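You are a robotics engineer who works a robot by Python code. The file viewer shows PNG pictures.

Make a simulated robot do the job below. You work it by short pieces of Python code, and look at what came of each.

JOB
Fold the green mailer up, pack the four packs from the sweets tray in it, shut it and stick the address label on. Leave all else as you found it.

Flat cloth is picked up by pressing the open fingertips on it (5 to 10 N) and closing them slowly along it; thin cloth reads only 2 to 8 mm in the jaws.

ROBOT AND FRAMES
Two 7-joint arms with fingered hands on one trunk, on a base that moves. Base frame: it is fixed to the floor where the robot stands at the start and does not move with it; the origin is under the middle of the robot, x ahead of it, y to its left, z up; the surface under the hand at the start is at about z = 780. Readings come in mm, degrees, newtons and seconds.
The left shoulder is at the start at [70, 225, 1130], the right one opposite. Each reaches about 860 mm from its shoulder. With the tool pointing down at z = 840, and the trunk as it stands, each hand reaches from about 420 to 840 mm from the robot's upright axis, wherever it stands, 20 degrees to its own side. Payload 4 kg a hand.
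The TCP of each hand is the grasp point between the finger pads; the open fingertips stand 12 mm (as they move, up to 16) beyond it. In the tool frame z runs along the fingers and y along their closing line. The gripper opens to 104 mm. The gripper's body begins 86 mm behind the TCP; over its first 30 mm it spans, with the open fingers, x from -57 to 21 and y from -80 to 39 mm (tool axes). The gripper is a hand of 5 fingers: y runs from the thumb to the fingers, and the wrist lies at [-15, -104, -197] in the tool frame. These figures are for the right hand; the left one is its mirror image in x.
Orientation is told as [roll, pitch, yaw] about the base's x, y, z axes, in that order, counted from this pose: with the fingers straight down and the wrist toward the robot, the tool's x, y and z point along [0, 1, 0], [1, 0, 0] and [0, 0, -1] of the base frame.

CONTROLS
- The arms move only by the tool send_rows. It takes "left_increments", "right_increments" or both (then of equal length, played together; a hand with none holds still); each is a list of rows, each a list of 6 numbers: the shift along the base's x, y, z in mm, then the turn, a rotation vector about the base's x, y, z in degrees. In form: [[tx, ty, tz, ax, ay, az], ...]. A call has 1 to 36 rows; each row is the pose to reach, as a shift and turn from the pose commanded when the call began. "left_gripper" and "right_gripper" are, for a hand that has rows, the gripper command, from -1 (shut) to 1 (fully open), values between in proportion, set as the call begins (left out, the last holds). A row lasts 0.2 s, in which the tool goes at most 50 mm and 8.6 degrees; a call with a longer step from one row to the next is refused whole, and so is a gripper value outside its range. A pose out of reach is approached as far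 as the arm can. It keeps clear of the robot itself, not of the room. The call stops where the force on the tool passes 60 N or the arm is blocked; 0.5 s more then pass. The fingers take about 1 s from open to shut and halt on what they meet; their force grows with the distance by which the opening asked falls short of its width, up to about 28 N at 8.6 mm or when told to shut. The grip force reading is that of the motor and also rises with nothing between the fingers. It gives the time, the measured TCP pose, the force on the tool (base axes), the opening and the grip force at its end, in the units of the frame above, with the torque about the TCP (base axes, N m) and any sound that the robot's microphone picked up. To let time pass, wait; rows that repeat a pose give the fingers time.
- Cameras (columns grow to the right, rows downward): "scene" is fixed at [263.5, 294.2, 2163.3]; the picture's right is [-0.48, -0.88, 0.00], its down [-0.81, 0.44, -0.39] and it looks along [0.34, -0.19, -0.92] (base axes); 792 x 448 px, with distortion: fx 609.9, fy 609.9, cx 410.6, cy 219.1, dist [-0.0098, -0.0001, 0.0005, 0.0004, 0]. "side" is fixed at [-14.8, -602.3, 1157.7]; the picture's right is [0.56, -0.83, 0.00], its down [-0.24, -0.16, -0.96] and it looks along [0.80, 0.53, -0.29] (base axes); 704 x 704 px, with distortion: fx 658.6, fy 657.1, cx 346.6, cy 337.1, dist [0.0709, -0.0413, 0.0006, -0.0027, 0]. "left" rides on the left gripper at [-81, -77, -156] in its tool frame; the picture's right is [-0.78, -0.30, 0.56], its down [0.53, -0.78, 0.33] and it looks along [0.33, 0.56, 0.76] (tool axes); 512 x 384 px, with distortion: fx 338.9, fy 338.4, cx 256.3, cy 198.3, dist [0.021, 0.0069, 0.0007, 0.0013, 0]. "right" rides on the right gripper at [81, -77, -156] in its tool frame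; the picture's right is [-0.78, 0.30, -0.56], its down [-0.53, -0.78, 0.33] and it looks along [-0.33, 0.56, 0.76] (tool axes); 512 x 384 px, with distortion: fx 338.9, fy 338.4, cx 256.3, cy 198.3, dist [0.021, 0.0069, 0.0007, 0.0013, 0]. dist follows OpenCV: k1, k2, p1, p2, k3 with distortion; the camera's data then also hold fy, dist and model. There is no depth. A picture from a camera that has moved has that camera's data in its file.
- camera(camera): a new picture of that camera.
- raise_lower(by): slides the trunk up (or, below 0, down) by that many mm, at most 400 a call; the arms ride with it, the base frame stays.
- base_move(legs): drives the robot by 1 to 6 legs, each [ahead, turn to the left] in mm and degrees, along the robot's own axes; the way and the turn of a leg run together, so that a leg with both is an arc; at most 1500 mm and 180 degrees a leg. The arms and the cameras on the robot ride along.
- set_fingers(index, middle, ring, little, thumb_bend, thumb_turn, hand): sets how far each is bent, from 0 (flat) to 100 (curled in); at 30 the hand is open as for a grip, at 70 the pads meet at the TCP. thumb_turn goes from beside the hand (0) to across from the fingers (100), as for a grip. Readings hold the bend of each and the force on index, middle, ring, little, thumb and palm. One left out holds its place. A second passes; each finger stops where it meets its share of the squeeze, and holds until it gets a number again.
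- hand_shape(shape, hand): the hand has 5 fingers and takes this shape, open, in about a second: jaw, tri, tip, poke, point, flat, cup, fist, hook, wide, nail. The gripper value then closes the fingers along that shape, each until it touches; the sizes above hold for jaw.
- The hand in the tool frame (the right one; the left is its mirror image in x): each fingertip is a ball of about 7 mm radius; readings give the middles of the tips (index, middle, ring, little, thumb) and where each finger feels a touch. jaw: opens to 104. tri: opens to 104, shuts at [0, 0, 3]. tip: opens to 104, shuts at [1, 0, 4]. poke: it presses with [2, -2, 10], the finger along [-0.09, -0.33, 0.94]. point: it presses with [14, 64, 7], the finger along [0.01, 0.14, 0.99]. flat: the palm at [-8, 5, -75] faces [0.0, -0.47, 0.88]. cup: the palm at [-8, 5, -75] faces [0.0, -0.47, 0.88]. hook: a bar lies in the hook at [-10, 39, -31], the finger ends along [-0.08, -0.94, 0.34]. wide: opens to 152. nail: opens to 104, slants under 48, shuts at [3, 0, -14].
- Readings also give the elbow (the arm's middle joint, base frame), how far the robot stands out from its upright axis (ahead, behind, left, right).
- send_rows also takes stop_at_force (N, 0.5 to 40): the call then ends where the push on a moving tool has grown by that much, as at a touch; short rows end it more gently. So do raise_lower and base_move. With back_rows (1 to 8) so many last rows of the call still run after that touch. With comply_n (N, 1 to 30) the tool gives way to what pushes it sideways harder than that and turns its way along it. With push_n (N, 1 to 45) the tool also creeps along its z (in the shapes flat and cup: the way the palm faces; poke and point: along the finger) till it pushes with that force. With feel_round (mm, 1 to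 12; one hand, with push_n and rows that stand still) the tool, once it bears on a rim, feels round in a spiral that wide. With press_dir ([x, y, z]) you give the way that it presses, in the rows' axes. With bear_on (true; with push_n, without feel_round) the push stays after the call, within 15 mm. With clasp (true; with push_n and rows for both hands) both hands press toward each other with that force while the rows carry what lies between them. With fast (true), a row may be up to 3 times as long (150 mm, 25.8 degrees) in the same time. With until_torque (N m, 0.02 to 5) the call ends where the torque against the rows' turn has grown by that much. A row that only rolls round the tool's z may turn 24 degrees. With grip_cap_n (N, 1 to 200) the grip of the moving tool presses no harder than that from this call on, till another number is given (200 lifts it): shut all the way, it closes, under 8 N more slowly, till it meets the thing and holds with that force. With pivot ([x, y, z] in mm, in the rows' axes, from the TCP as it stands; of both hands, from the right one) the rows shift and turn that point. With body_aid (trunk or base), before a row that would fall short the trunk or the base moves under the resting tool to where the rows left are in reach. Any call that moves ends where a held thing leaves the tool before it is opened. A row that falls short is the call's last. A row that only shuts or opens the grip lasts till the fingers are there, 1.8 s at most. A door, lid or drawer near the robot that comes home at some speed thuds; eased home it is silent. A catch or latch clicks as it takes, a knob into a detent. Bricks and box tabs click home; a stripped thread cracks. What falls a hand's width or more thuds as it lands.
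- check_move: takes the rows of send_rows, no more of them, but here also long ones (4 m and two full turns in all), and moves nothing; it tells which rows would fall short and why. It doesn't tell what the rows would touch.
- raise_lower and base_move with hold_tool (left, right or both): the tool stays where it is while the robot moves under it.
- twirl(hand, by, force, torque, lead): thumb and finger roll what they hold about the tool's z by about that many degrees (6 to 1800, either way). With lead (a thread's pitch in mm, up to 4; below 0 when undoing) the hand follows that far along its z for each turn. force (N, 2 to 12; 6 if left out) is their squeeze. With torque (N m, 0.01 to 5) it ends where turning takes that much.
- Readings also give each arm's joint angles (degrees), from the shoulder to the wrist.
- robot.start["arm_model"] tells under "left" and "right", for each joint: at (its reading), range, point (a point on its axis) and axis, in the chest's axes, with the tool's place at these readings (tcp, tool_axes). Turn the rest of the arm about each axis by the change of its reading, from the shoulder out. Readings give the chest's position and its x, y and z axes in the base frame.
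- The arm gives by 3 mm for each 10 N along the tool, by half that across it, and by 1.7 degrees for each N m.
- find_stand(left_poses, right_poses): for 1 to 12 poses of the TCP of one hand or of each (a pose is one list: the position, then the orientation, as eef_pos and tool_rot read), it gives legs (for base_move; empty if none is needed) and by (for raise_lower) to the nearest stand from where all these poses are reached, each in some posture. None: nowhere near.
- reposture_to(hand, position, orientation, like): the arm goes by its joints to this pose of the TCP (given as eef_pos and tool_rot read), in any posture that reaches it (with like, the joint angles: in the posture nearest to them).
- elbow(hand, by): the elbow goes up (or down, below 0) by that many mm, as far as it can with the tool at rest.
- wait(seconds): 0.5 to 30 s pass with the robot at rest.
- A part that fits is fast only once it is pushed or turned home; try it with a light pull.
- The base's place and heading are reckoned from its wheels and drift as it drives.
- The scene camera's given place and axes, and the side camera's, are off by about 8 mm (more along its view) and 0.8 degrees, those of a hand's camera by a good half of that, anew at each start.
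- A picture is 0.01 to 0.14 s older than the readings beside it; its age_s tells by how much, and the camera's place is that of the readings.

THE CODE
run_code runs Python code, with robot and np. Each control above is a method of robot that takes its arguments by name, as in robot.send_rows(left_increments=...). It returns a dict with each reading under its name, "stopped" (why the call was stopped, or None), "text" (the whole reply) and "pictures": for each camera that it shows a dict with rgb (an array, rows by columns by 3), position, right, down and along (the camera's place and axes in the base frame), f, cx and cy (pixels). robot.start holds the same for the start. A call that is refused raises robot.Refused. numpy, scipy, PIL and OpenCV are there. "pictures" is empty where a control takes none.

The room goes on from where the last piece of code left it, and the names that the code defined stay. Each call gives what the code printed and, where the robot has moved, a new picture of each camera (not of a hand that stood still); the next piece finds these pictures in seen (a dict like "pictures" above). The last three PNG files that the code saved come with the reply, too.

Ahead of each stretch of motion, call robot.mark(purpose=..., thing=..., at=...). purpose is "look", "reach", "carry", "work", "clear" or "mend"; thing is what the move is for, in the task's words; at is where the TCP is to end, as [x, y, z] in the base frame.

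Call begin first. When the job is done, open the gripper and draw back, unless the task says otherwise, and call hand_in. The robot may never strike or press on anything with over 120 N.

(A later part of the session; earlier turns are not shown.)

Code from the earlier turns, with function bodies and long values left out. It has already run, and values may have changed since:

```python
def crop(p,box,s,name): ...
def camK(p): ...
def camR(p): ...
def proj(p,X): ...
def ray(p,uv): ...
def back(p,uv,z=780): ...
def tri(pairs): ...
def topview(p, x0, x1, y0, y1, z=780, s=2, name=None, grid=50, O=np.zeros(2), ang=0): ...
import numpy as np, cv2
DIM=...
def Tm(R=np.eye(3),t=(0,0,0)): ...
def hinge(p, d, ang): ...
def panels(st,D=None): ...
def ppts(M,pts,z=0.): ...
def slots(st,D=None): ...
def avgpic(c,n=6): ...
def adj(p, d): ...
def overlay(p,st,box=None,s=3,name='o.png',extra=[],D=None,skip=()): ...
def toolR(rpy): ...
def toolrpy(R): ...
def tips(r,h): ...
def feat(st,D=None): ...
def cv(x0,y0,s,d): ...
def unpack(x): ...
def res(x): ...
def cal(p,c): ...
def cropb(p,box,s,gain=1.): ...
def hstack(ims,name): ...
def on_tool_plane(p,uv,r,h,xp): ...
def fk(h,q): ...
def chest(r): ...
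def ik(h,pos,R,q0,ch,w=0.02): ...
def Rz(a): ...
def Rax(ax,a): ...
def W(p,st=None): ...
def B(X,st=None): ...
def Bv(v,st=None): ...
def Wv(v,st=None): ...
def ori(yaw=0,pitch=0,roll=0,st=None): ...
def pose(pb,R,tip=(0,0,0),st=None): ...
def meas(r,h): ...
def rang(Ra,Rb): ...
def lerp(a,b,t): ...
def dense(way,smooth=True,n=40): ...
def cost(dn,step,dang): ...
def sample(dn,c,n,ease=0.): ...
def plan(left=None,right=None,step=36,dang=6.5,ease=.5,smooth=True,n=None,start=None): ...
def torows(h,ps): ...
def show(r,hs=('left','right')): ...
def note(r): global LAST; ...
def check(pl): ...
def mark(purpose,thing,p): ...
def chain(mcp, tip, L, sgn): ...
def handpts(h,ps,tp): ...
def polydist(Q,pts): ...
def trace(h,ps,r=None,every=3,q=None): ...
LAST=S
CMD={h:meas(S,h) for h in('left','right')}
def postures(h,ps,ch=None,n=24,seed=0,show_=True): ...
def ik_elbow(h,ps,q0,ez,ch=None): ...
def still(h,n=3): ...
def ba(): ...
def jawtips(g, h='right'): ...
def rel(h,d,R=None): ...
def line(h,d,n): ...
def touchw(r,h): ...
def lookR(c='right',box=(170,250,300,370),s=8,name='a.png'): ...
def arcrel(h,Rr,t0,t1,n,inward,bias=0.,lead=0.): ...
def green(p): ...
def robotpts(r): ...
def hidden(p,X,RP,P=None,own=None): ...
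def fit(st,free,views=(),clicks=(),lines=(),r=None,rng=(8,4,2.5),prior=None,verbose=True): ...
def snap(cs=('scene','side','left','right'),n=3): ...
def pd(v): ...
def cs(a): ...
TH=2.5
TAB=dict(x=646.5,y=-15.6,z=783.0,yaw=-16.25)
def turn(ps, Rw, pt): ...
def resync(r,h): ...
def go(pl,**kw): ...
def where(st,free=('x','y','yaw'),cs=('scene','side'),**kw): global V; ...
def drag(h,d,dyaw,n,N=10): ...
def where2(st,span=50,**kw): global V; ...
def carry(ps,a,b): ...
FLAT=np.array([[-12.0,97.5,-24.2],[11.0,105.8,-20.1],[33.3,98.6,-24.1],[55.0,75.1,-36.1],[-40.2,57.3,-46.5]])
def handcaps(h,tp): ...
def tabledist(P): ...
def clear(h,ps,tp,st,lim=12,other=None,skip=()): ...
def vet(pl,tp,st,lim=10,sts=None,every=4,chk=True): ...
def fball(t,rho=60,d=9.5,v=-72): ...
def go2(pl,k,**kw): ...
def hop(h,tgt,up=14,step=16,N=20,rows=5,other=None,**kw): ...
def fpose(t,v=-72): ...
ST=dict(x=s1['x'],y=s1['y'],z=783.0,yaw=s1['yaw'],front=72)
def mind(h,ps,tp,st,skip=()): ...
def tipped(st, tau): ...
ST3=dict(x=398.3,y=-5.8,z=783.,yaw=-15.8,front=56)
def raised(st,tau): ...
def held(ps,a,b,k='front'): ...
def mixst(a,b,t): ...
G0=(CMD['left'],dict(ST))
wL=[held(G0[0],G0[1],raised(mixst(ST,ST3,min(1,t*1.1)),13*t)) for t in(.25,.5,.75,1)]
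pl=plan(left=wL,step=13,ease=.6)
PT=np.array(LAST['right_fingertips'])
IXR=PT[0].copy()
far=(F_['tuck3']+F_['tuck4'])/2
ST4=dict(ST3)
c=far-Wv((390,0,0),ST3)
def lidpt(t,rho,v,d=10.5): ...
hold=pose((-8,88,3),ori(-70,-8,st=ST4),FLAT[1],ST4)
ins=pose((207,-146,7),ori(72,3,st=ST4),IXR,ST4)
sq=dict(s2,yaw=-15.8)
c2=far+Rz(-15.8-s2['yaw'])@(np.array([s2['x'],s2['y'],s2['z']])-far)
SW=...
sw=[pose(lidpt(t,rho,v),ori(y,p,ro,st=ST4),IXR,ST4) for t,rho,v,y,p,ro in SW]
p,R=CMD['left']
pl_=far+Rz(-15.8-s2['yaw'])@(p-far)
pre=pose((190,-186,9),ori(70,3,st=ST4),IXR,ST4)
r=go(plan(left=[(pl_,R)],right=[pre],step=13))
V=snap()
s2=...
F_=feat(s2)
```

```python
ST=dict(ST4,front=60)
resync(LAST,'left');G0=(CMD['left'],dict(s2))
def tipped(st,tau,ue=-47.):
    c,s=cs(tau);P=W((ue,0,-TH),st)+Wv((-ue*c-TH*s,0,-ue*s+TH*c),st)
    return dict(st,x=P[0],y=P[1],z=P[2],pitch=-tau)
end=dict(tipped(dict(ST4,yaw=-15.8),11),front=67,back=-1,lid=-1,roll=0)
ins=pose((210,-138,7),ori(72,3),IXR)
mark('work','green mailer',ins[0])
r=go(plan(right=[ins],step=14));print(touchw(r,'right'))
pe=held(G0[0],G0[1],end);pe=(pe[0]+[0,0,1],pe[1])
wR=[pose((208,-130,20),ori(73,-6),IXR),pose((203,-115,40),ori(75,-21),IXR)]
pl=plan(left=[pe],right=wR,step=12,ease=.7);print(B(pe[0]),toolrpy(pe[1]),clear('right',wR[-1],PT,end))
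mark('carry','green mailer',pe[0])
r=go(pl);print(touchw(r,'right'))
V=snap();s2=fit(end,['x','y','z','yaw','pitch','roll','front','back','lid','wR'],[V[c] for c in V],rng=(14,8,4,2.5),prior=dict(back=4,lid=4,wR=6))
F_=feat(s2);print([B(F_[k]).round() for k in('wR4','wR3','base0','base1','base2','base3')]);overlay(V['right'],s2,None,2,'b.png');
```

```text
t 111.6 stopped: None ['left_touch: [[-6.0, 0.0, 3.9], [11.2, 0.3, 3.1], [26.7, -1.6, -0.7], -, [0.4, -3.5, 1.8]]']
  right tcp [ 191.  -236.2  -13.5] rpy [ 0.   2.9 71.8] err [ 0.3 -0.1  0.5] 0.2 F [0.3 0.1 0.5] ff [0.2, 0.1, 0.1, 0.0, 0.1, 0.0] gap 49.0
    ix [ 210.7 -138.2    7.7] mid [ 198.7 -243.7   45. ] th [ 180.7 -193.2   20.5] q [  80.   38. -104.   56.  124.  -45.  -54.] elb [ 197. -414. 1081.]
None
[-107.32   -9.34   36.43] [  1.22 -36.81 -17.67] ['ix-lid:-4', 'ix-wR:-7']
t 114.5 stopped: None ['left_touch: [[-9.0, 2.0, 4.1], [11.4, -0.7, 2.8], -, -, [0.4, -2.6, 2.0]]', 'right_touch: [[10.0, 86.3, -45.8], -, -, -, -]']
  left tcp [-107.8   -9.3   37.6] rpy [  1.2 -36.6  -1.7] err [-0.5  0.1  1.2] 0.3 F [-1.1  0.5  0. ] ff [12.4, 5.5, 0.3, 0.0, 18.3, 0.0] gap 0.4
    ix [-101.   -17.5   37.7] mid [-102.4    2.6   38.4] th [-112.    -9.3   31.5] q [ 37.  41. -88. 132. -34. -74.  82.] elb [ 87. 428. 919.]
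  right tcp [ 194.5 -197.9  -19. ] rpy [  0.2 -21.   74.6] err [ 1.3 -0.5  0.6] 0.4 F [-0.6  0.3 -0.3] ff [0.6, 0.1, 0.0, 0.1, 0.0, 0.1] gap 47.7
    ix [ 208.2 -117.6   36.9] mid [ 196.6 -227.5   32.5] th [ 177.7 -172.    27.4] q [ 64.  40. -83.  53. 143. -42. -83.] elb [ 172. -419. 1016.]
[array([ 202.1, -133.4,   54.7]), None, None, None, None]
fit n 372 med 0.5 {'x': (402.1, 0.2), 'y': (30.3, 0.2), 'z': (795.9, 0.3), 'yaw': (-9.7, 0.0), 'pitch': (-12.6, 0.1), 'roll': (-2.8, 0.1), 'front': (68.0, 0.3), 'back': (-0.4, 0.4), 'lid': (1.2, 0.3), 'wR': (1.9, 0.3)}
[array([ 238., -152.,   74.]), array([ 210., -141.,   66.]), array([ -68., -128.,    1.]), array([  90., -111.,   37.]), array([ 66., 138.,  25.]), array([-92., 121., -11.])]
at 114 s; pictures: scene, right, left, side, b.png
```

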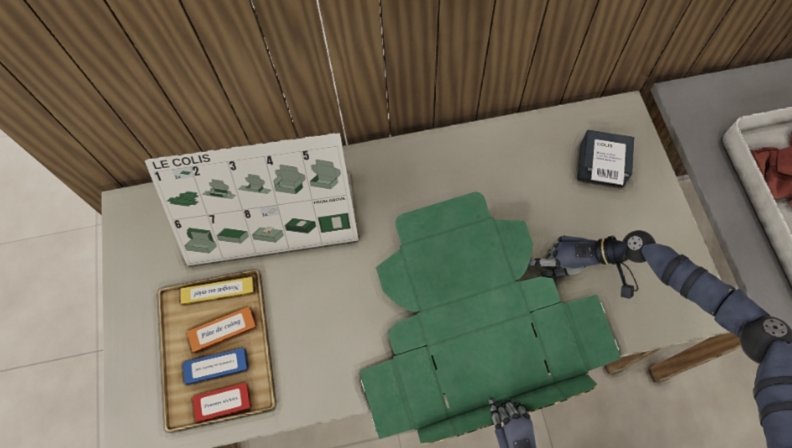

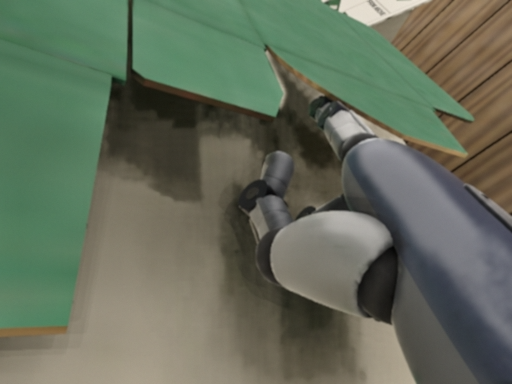

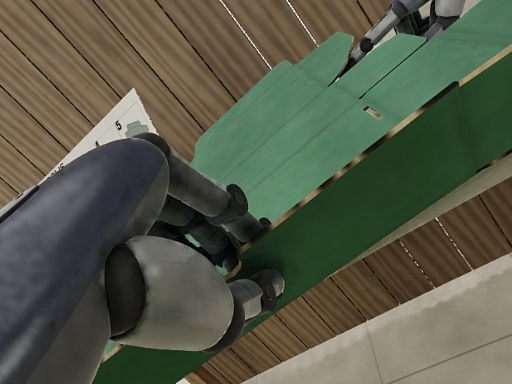

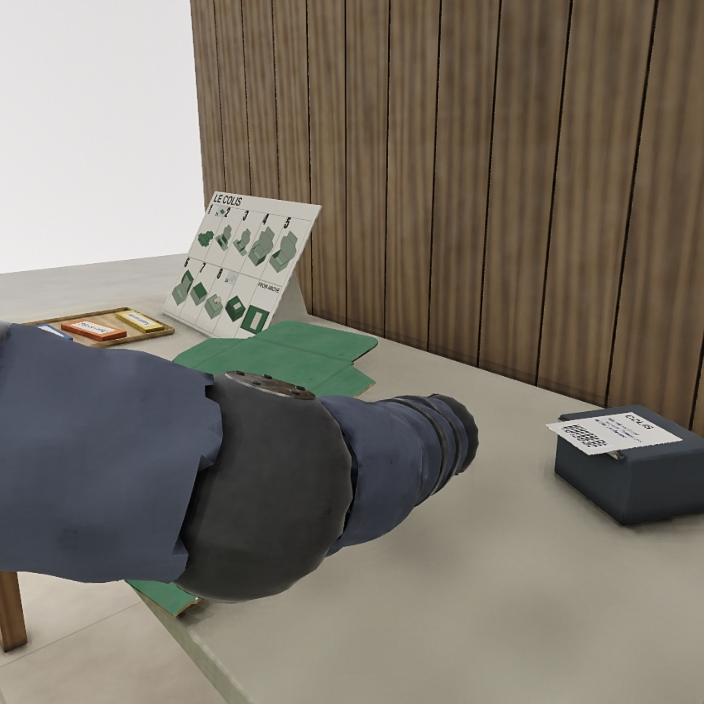

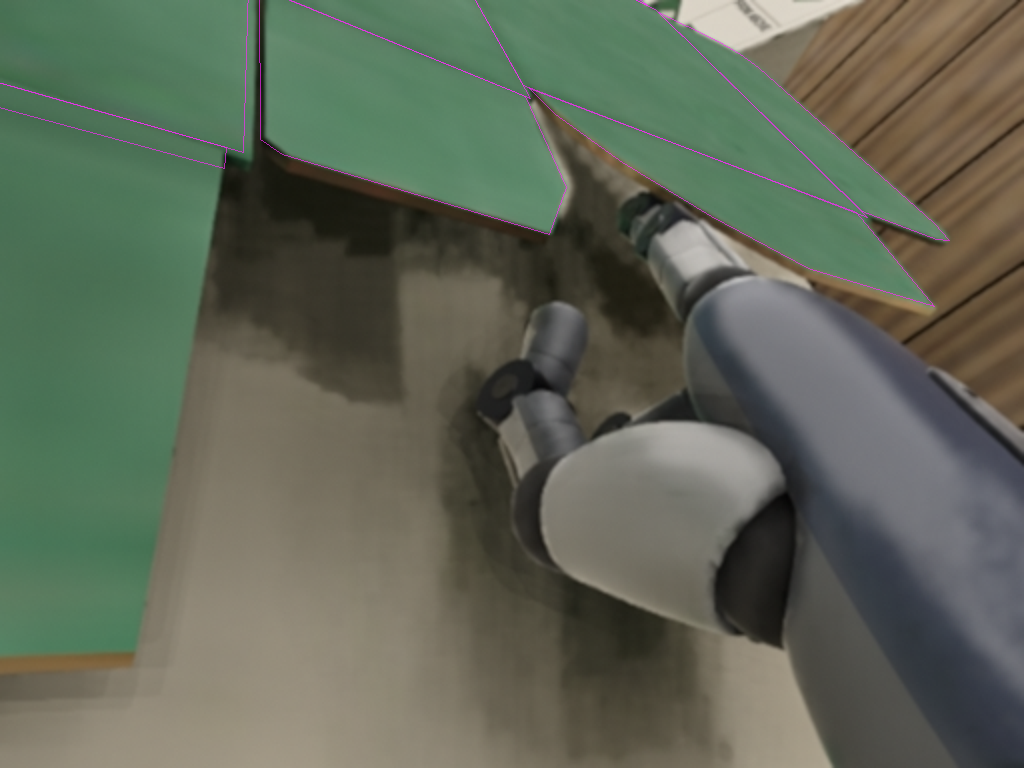

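```python
import inspect
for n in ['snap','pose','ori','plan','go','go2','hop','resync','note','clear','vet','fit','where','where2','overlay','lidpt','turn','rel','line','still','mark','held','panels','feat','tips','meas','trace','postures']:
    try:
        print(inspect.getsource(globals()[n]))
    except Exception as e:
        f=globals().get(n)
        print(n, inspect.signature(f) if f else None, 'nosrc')
```

```text
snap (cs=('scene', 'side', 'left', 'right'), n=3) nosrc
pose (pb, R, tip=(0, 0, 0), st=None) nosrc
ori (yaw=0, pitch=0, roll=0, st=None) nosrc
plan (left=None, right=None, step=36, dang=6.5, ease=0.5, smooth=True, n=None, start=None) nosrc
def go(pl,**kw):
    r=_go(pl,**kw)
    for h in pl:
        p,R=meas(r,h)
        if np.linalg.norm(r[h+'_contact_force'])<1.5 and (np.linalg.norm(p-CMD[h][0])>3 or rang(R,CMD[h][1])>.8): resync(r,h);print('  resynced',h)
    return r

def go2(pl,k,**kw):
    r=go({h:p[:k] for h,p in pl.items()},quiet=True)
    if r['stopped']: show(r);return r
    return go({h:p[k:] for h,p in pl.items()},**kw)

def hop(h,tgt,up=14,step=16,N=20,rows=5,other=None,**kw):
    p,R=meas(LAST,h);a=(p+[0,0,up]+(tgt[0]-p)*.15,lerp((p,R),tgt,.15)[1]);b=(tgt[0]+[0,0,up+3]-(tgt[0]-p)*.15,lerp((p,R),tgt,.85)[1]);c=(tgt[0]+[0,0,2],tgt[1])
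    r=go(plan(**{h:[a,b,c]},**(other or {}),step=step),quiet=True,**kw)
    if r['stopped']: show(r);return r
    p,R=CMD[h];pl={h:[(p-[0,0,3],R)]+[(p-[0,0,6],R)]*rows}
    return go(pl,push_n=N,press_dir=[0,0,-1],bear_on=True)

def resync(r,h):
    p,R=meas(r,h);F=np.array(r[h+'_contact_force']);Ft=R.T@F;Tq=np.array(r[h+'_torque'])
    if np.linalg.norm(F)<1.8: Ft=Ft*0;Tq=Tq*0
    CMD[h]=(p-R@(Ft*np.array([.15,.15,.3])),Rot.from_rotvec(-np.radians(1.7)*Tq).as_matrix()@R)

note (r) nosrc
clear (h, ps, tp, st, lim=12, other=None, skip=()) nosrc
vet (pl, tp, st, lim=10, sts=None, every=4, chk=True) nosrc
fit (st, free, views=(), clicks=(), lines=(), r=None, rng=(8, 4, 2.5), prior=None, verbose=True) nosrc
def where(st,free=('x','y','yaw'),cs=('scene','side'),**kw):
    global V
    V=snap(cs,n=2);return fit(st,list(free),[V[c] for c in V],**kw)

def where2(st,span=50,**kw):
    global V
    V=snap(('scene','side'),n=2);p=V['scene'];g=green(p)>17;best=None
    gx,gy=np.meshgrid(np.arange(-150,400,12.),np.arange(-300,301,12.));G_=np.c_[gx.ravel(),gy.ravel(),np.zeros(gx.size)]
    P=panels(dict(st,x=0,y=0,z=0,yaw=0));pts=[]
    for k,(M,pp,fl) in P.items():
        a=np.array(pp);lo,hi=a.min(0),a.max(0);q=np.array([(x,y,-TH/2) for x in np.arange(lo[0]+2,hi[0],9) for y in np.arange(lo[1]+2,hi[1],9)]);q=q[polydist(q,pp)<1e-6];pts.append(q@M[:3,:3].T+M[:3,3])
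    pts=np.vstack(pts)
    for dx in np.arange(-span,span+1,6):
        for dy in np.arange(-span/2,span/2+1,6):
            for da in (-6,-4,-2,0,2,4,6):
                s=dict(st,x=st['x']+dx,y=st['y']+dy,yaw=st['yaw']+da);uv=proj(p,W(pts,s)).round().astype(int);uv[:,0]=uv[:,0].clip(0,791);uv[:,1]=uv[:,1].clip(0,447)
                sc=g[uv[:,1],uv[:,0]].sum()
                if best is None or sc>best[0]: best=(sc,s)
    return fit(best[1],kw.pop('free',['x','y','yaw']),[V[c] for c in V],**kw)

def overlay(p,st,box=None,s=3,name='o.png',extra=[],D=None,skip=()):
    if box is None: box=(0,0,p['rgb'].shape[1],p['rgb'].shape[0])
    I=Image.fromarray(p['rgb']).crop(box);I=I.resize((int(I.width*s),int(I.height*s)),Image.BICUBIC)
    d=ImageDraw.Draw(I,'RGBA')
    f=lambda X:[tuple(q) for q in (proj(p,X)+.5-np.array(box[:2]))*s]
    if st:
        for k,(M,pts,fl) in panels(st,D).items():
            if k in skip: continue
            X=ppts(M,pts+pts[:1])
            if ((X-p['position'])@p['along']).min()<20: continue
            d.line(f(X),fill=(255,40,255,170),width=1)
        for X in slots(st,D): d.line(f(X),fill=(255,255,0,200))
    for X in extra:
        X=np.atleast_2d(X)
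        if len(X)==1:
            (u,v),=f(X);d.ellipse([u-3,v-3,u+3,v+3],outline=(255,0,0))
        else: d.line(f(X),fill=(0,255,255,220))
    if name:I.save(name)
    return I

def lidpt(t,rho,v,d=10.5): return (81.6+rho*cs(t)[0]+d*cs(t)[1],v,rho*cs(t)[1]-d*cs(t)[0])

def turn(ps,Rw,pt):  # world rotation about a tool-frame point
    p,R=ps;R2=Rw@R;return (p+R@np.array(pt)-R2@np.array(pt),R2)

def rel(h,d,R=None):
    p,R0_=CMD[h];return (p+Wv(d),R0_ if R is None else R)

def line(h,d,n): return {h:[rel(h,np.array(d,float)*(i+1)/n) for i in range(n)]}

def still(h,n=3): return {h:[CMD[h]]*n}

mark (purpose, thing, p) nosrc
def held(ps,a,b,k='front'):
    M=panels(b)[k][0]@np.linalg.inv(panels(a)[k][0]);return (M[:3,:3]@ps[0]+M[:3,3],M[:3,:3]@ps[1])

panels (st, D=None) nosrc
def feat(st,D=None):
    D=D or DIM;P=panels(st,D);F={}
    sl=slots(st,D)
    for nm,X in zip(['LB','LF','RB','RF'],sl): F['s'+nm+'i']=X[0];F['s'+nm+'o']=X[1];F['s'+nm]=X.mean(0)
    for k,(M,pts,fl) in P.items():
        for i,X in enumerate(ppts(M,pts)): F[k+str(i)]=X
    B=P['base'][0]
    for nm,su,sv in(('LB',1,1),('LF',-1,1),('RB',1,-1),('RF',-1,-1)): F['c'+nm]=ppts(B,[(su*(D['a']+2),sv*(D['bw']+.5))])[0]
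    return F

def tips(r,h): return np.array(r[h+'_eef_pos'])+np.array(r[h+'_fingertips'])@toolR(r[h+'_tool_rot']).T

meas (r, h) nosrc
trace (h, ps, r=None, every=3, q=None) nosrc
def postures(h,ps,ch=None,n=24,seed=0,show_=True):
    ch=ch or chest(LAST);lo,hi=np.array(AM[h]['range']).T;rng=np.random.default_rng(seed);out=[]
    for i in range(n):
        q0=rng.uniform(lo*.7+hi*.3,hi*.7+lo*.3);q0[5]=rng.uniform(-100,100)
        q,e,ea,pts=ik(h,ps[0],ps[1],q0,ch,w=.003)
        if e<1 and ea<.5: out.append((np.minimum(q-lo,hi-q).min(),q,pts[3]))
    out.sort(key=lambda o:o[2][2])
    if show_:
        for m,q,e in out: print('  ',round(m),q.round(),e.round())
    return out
at 114 s; pictures: none, as the robot has not moved
```

```python
V=snap()
print(s2);print(ST)
overlay(V['scene'],s2,(200,0,700,448),2,'a.png')
overlay(V['side'],s2,None,1.5,'b.png')
hstack([overlay(V['left'],s2,None,1.5,None),overlay(V['right'],s2,None,1.5,None)]).save('c.png')
print(LAST['text'])
```

```text
{'x': 402.13469285321145, 'y': 30.297106241902885, 'z': 795.908125748909, 'yaw': -9.714237216329991, 'front': 68.03655058391512, 'pitch': -12.564093184044067, 'back': -0.44511873500693633, 'lid': 1.1939675396462897, 'roll': -2.7672617496540646, 'wR': 1.9102207945899508}
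{'x': np.float64(402.0210138029306), 'y': np.float64(25.156056890971158), 'z': 783.0, 'yaw': -15.8, 'front': 60}
Traceback (most recent call last):
  File "code68", line 6, in <module>
    hstack([overlay(V['left'],s2,None,1.5,None),overlay(V['right'],s2,None,1.5,None)]).save('c.png')
    ~~~~~~^^^^^^^^^^^^^^^^^^^^^^^^^^^^^^^^^^^^^^^^^^^^^^^^^^^^^^^^^^^^^^^^^^^^^^^^^^^^
TypeError: hstack() missing 1 required positional argument: 'name'
at 114 s; pictures: a.png, b.png
```

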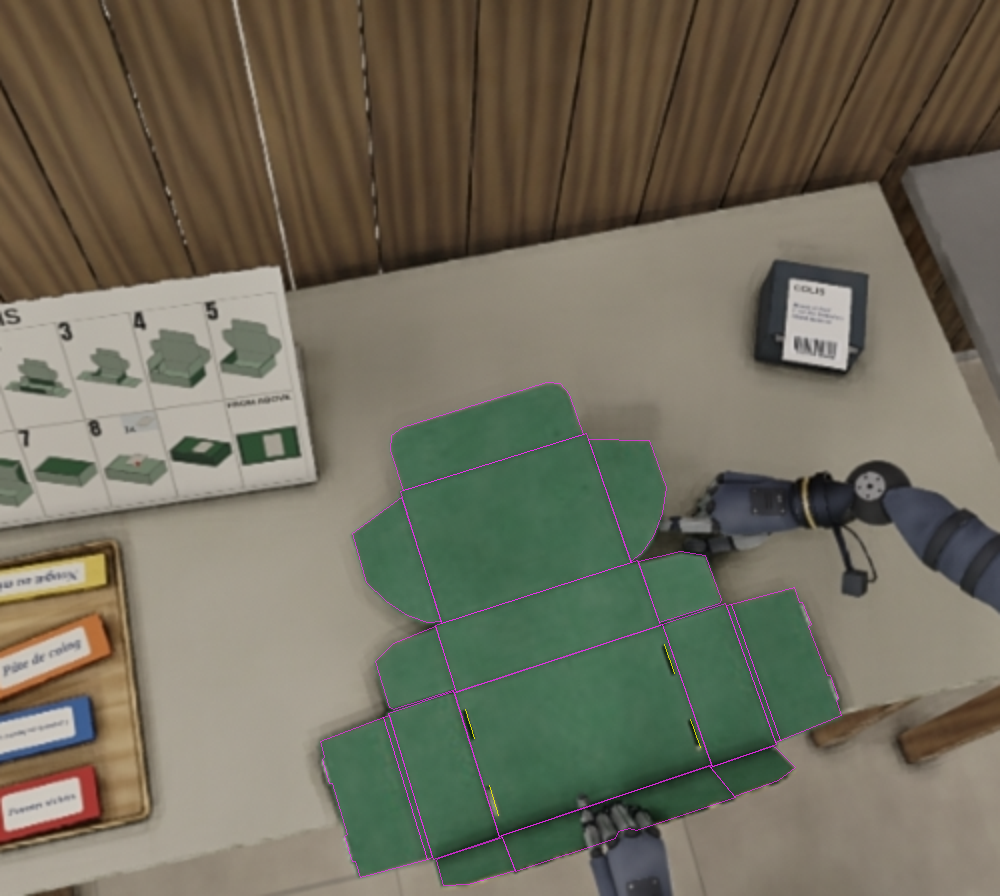

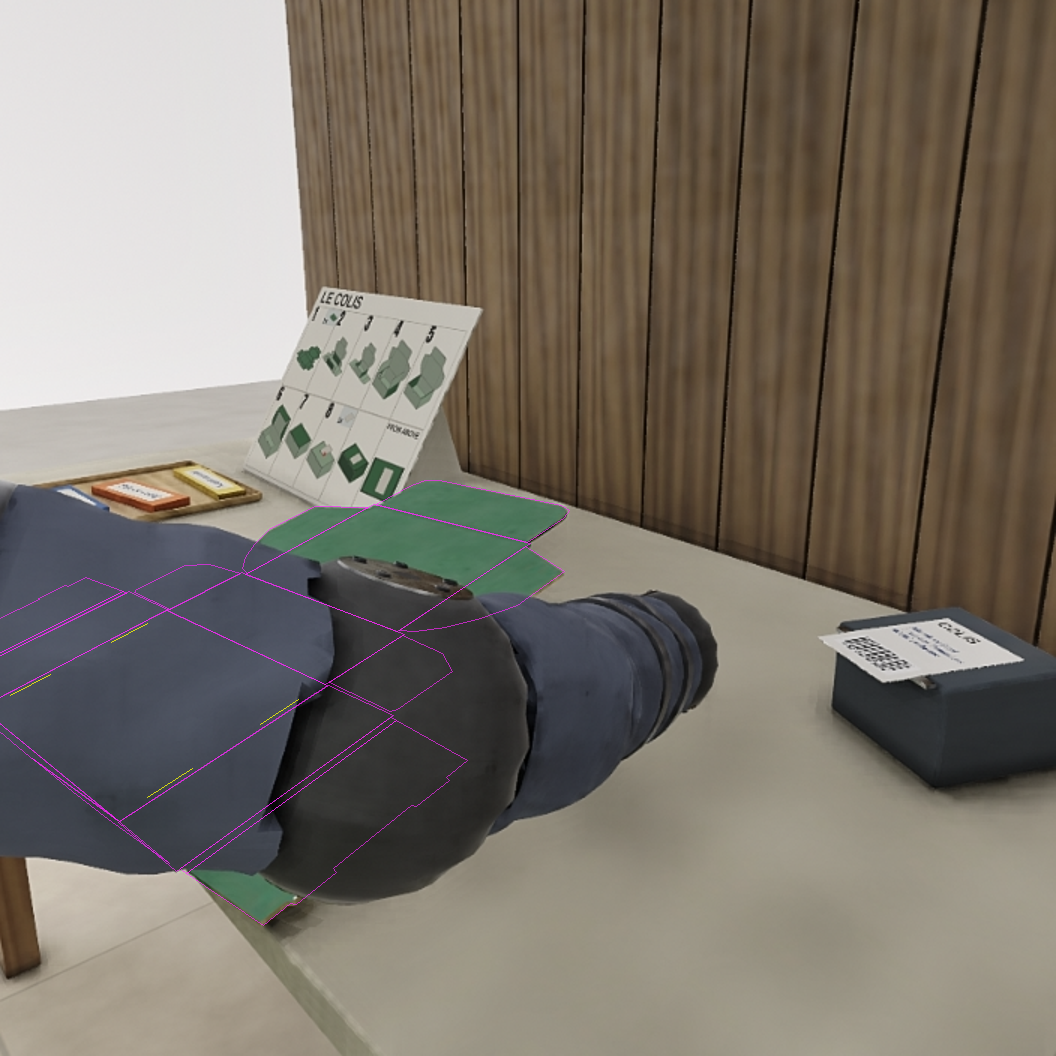

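```python
hstack([overlay(V['left'],s2,None,1.5,None),overlay(V['right'],s2,None,1.5,None)],'c.png')
crop(V['scene'],(200,60,420,300),4,'a.png') if False else None
print(LAST['text'])
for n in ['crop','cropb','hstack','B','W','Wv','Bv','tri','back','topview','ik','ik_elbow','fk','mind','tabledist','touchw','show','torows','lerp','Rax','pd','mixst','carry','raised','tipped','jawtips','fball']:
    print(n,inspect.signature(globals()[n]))
print(DIM)
for k,(M,pts,fl) in panels(dict(x=0,y=0,z=0,yaw=0)).items(): print(k,np.round(ppts(M,pts)[:,:2],1).tolist())
print(FLAT,PT,IXR)
```

```text
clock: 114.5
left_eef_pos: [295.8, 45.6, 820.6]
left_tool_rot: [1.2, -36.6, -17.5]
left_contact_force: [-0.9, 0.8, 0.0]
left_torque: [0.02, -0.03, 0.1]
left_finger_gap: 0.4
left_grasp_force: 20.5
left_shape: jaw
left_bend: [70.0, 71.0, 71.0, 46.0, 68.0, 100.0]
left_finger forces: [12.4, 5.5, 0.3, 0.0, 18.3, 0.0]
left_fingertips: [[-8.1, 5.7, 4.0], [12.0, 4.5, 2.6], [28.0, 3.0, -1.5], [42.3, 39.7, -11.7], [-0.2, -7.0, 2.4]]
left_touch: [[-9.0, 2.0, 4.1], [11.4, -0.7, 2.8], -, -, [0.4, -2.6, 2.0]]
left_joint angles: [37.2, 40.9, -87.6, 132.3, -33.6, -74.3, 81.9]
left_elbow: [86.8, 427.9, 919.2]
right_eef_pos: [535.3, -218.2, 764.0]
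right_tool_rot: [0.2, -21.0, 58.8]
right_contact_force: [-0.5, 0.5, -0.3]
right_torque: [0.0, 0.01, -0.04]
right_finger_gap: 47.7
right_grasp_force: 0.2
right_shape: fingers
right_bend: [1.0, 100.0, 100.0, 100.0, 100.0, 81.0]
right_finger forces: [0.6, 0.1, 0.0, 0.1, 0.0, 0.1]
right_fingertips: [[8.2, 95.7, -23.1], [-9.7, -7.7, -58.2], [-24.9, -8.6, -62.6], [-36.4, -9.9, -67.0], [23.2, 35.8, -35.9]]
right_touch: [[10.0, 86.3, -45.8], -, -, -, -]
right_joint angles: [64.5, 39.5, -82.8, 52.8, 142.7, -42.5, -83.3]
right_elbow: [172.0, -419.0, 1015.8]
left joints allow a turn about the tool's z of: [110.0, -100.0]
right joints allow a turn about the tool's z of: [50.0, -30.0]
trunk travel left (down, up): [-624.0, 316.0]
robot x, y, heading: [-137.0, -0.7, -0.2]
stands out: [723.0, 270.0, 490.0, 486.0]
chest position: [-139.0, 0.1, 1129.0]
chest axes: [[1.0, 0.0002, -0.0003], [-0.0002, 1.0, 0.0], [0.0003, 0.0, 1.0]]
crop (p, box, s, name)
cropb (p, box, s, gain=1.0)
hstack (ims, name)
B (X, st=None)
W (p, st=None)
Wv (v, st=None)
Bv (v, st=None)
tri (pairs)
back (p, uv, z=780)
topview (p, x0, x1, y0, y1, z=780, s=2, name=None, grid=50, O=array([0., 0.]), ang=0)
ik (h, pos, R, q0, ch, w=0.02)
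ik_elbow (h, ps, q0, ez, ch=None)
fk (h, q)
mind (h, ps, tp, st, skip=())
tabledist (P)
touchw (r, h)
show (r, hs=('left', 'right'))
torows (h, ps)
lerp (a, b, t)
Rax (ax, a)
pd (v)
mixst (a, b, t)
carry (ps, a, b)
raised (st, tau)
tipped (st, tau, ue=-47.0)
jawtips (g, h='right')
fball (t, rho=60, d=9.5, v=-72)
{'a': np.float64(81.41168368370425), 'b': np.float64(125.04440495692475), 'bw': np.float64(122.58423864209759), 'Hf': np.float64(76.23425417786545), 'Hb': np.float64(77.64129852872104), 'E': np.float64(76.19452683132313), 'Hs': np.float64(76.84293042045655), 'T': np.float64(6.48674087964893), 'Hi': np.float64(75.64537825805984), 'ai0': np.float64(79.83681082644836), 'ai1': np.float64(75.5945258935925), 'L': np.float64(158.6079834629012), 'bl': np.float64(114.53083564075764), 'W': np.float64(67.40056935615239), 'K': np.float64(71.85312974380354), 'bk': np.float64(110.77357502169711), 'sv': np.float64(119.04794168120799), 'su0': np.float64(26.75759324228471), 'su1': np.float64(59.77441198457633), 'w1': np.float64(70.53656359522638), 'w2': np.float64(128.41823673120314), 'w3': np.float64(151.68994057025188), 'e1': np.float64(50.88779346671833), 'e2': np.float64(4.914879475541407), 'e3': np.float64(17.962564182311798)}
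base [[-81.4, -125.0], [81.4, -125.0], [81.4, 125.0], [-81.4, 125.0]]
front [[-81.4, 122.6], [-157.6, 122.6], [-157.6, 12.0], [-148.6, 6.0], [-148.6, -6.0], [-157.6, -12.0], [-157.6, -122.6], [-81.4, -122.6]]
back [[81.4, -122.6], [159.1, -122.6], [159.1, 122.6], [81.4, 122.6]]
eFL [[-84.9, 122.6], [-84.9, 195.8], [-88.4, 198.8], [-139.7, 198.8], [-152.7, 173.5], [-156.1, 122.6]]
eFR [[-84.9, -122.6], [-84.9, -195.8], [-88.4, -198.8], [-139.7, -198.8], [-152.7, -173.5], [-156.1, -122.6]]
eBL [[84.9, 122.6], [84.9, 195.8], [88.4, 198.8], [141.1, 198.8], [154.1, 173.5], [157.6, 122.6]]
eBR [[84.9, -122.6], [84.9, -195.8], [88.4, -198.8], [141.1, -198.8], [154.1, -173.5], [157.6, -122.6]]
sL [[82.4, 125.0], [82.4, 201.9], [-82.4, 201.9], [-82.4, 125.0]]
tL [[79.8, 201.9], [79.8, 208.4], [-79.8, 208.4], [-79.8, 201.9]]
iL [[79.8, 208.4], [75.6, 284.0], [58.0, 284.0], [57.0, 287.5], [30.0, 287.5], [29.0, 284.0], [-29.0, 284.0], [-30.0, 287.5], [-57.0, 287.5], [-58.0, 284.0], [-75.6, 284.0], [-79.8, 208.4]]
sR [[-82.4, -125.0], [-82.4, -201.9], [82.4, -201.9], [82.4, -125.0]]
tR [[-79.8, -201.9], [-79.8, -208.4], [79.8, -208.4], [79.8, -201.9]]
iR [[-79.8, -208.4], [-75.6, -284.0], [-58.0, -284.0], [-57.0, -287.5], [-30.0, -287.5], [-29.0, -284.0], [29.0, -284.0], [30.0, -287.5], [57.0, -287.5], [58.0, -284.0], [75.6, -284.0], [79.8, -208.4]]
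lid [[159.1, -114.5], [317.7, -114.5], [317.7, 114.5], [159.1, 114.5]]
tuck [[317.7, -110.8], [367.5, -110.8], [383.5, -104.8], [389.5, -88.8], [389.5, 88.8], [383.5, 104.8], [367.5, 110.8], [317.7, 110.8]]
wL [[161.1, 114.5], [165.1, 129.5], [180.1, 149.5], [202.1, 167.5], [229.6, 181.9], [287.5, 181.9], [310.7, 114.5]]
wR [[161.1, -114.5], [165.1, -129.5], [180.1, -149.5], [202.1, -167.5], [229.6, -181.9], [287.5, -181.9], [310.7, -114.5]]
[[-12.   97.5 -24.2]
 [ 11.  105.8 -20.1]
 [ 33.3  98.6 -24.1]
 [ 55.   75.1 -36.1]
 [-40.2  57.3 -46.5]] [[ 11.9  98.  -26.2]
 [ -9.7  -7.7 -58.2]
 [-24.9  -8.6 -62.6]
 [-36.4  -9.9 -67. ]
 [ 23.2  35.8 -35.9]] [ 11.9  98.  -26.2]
at 114 s; pictures: c.png
```

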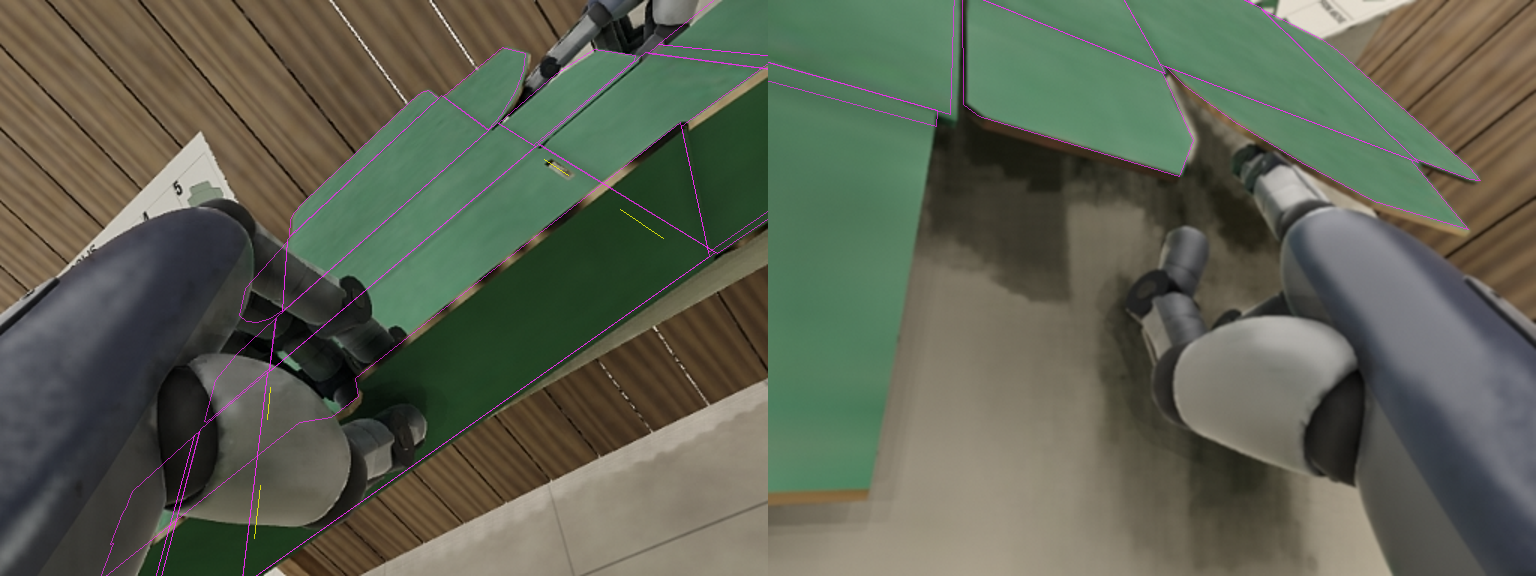

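```python
c0=CMD['right'];CT=np.array([10.0,86.3,-45.8])
print(B(c0[0]+c0[1]@CT),B(c0[0]+c0[1]@IXR),mind('right',c0,PT,s2))
clear('right',[c0],PT,s2)
for pit,z in [(-30,62),(-34,68),(-37,72),(-40,78)]:
    ps=pose((200,-133,z),ori(75,pit),CT)
    tau=np.degrees(np.arctan((z-55)/250));s_=dict(s2,pitch=s2['pitch']-tau,z=s2['z']+47*np.radians(tau))
    print(pit,z,'tip',B(ps[0]+ps[1]@IXR).round(),mind('right',ps,PT,s_));clear('right',[ps],PT,s_)
print(SW)
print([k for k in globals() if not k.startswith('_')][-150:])
```

```text
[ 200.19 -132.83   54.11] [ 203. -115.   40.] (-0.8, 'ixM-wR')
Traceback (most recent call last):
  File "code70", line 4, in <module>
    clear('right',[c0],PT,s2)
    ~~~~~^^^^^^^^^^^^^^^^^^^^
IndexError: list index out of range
at 114 s; pictures: none, as the robot has not moved
```

```python
print(clear('right',c0,PT,s2))
for pit,z in [(-30,62),(-34,68),(-37,72),(-40,78)]:
    ps=pose((200,-133,z),ori(75,pit),CT)
    tau=np.degrees(np.arctan((z-55)/250));s_=dict(s2,pitch=s2['pitch']-tau,z=s2['z']+47*np.radians(tau))
    print(pit,z,'tip',B(ps[0]+ps[1]@IXR).round(),mind('right',ps,PT,s_));print(clear('right',ps,PT,s_))
print(SW)
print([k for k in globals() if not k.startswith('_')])
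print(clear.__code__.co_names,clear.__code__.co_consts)
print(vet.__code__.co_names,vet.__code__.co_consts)
```

```text
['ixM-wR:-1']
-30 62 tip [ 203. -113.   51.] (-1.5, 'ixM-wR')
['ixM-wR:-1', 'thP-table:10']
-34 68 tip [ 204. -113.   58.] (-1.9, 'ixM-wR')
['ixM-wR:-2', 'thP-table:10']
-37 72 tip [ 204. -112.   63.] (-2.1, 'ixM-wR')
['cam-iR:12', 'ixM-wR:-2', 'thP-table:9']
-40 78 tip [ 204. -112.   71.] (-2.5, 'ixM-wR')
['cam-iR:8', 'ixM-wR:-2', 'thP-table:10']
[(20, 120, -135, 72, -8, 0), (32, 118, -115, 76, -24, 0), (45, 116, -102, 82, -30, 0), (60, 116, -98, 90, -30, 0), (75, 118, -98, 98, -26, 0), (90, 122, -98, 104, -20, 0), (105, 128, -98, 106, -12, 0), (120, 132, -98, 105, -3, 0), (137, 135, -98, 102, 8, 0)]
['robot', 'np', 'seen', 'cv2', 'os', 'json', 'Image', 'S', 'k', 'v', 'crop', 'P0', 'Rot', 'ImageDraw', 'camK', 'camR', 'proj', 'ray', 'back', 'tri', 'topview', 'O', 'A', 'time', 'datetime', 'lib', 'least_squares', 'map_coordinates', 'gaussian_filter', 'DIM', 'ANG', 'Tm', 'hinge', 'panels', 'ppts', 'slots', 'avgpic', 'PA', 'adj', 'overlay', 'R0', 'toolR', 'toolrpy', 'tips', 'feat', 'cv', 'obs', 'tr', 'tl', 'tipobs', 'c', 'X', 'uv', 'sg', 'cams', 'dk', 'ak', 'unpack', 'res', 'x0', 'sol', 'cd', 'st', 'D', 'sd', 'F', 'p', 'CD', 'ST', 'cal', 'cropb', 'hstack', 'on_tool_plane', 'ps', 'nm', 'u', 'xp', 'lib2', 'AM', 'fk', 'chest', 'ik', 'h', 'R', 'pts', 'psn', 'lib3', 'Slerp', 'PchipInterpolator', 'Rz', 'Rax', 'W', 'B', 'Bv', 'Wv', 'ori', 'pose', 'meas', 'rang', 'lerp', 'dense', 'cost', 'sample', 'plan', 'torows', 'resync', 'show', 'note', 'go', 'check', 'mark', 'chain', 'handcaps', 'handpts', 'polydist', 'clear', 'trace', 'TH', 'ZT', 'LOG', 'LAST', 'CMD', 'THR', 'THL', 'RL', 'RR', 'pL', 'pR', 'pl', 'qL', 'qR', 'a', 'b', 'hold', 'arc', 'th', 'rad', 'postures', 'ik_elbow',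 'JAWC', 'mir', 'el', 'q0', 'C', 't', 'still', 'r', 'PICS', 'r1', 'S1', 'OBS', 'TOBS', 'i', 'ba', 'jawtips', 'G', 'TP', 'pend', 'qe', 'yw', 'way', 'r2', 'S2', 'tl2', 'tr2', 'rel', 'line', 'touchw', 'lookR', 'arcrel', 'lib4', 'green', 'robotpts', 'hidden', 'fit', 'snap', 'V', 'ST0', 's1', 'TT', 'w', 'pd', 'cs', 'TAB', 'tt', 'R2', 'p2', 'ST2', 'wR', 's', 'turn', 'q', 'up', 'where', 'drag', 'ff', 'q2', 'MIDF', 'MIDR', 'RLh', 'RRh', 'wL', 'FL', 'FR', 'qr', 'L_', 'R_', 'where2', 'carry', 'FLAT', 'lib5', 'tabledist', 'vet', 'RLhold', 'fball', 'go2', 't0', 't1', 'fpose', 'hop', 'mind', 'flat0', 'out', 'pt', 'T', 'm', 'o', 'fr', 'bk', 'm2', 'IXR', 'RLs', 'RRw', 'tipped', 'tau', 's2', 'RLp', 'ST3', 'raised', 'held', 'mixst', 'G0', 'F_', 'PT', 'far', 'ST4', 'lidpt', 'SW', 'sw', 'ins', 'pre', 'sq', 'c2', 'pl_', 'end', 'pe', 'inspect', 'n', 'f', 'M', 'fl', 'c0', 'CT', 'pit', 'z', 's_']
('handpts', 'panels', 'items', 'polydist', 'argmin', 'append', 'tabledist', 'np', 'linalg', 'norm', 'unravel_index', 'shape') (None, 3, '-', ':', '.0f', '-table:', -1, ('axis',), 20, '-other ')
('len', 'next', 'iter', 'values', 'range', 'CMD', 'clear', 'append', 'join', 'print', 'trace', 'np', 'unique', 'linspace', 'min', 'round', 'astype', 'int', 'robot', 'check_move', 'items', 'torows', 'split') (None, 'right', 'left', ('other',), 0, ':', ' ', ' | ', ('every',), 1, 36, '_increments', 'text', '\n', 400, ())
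at 114 s; pictures: none, as the robot has not moved
```

```python
cR=pose((200,-133,69),ori(75,-35),CT)
SK=dict(x=402.5,y=30.3,z=783.,yaw=-9.7,front=56)
for th in (25,30,33,36,40):
    print(th,clear('right',cR,PT,dict(SK,back=th),lim=15))
print('tip in SK',B(cR[0]+cR[1]@IXR,SK))
def swp(t,rho,v,yw,pt,ro,st): return pose(lidpt(t,rho,v),ori(yw,pt,ro,st),IXR,st)
for a in SW[1:]:
    ps=swp(*a,SK);print(a,clear('right',ps,PT,dict(SK,back=a[0]),lim=12))
hL=pose((-8,88,3),ori(-70,-8,0,SK),FLAT[1],SK)
for th in (90,120,137): print(th,clear('left',hL,FLAT,dict(SK,back=th),lim=15))
for u,v,yw,pt in [(5,88,-70,-8),(5,88,-78,-8),(10,95,-78,-8),(10,95,-85,-12),(0,80,-75,-12)]:
    hL=pose((u,v,3),ori(yw,pt,0,SK),FLAT[1],SK)
    print((u,v,yw,pt),clear('left',hL,FLAT,dict(SK,back=137),lim=12))
```

```text
25 ['th-eBR:10', 'ix-wR:1', 'thP-table:9']
30 ['th-eBR:11', 'ix-wR:-7', 'thP-table:9']
33 ['th-eBR:13', 'ixM-wR:-9', 'thP-table:9']
36 ['ixM-wR:-8', 'thP-table:9']
40 ['ixM-wR:-3', 'thP-table:9']
tip in SK [ 190.85 -138.54   59.66]
(32, 118, -115, 76, -24, 0) ['th-eBR:10', 'ix-lid:0', 'ixM-wR:-9']
(45, 116, -102, 82, -30, 0) ['th-eBR:9', 'ixM-lid:-6', 'ixM-wR:-9']
(60, 116, -98, 90, -30, 0) ['ixM-lid:-4', 'ixP-wR:-10']
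(75, 118, -98, 98, -26, 0) ['ixM-lid:-1', 'ixP-wR:-2']
(90, 122, -98, 104, -20, 0) ['ix-lid:1', 'ixM-wR:3']
(105, 128, -98, 106, -12, 0) ['ix-lid:1', 'ixM-wR:5']
(120, 132, -98, 105, -3, 0) ['ix-lid:1', 'ixM-wR:8']
(137, 135, -98, 102, 8, 0) ['ix-lid:1', 'ix-wR:11']
90 ['mid-base:-4', 'th-front:12', 'th-eFL:12', 'lit-sL:8', 'mid-table:-2']
120 ['mid-base:-4', 'th-front:12', 'th-eFL:12', 'lit-sL:8', 'mid-table:-2']
137 ['mid-base:-4', 'th-front:12', 'th-eFL:12', 'litP-eBL:12', 'lit-sL:8', 'palm-wL:15', 'mid-table:-2']
(5, 88, -70, -8) ['mid-base:-4', 'litP-eBL:2', 'lit-sL:8', 'mid-table:-2']
(5, 88, -78, -8) ['mid-base:-4', 'litM-back:11', 'litP-eBL:-4', 'lit-sL:8', 'palm-wL:11', 'mid-table:-2']
(10, 95, -78, -8) ['mid-base:-4', 'ringM-back:12', 'litP-eBL:-7', 'lit-sL:8', 'mid-table:-2']
(10, 95, -85, -12) ['mid-base:-4', 'lit-back:8', 'palm-eBL:-12', 'lit-sL:5', 'mid-table:-2']
(0, 80, -75, -12) ['mid-base:-4', 'litP-eBL:5', 'lit-sL:5', 'mid-table:-2']
at 114 s; pictures: none, as the robot has not moved
```

```python
cR=pose((197,-134,69),ori(75,-35),CT)
mid=[pose((200-3*t,-133-t,54+15*t),ori(75,-21-14*t),CT) for t in (.25,.5,.75)]
pl=plan(right=mid+[cR],dang=3.5)
print(len(pl['right']))
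vet(pl,dict(left=jawtips(-1,'left'),right=PT),dict(s2,pitch=-15,z=798))
mark('work','mailer lid and back wall',cR[0])
r=go(pl)
s3=where(dict(s2,pitch=-16,z=799),free=('x','y','z','yaw','pitch','roll','front','back','wR'),cs=('scene','side','left','right'))
hstack([overlay(V['left'],s3,None,1.5,None),overlay(V['right'],s3,None,1.5,None)],'c.png')
```

```text
5
0 r:ixM-wR:6
1 r:ixM-wR:3
2 r:ixM-wR:0
3 r:ixM-wR:-3
4 r:ixM-wR:-5 thP-table:9
right 0 [ 63.  39. -80.  52. 145. -43. -87.] 0.0 0.0 elb [ 171. -418. 1009.] wr [ 459. -372.  904.]
right 4 [  55.   36.  -69.   47.  153.  -48. -100.] 0.0 0.0 elb [ 163. -404.  977.] wr [ 452. -379.  867.]
every row is in reach
t 116.0 stopped: None ['left_touch: [[-4.0, 0.2, 4.1], [11.1, -0.4, 3.0], [27.6, -2.5, -0.7], -, [1.9, -2.4, 1.7]]', 'right_touch: [[20.4, 85.6, -40.7], -, -, -, -]']
  right tcp [ 196.4 -180.4  -18.1] rpy [  0.3 -34.8  75. ] err [ 1.3 -0.9 -0.1] 0.4 F [ 1.6  0.8 -0.8] ff [0.6, 0.0, 0.0, 0.1, 0.1, 0.1] gap 41.2
    ix [ 194.1 -115.2   48. ] mid [ 195.9 -221.1   25.3] th [ 176.5 -165.9   31.9] q [ 52.  35. -60.  47. 144. -49. -96.] elb [ 159. -402.  966.]
fit n 345 med 0.67 {'x': (399.8, 0.2), 'y': (30.2, 0.2), 'z': (795.7, 0.3), 'yaw': (-10.6, 0.1), 'pitch': (-13.7, 0.1), 'roll': (-2.8, 0.1), 'front': (71.6, 0.3), 'back': (4.0, 0.3), 'wR': (-8.5, 0.6)}
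at 116 s; pictures: scene, right, side, c.png
```

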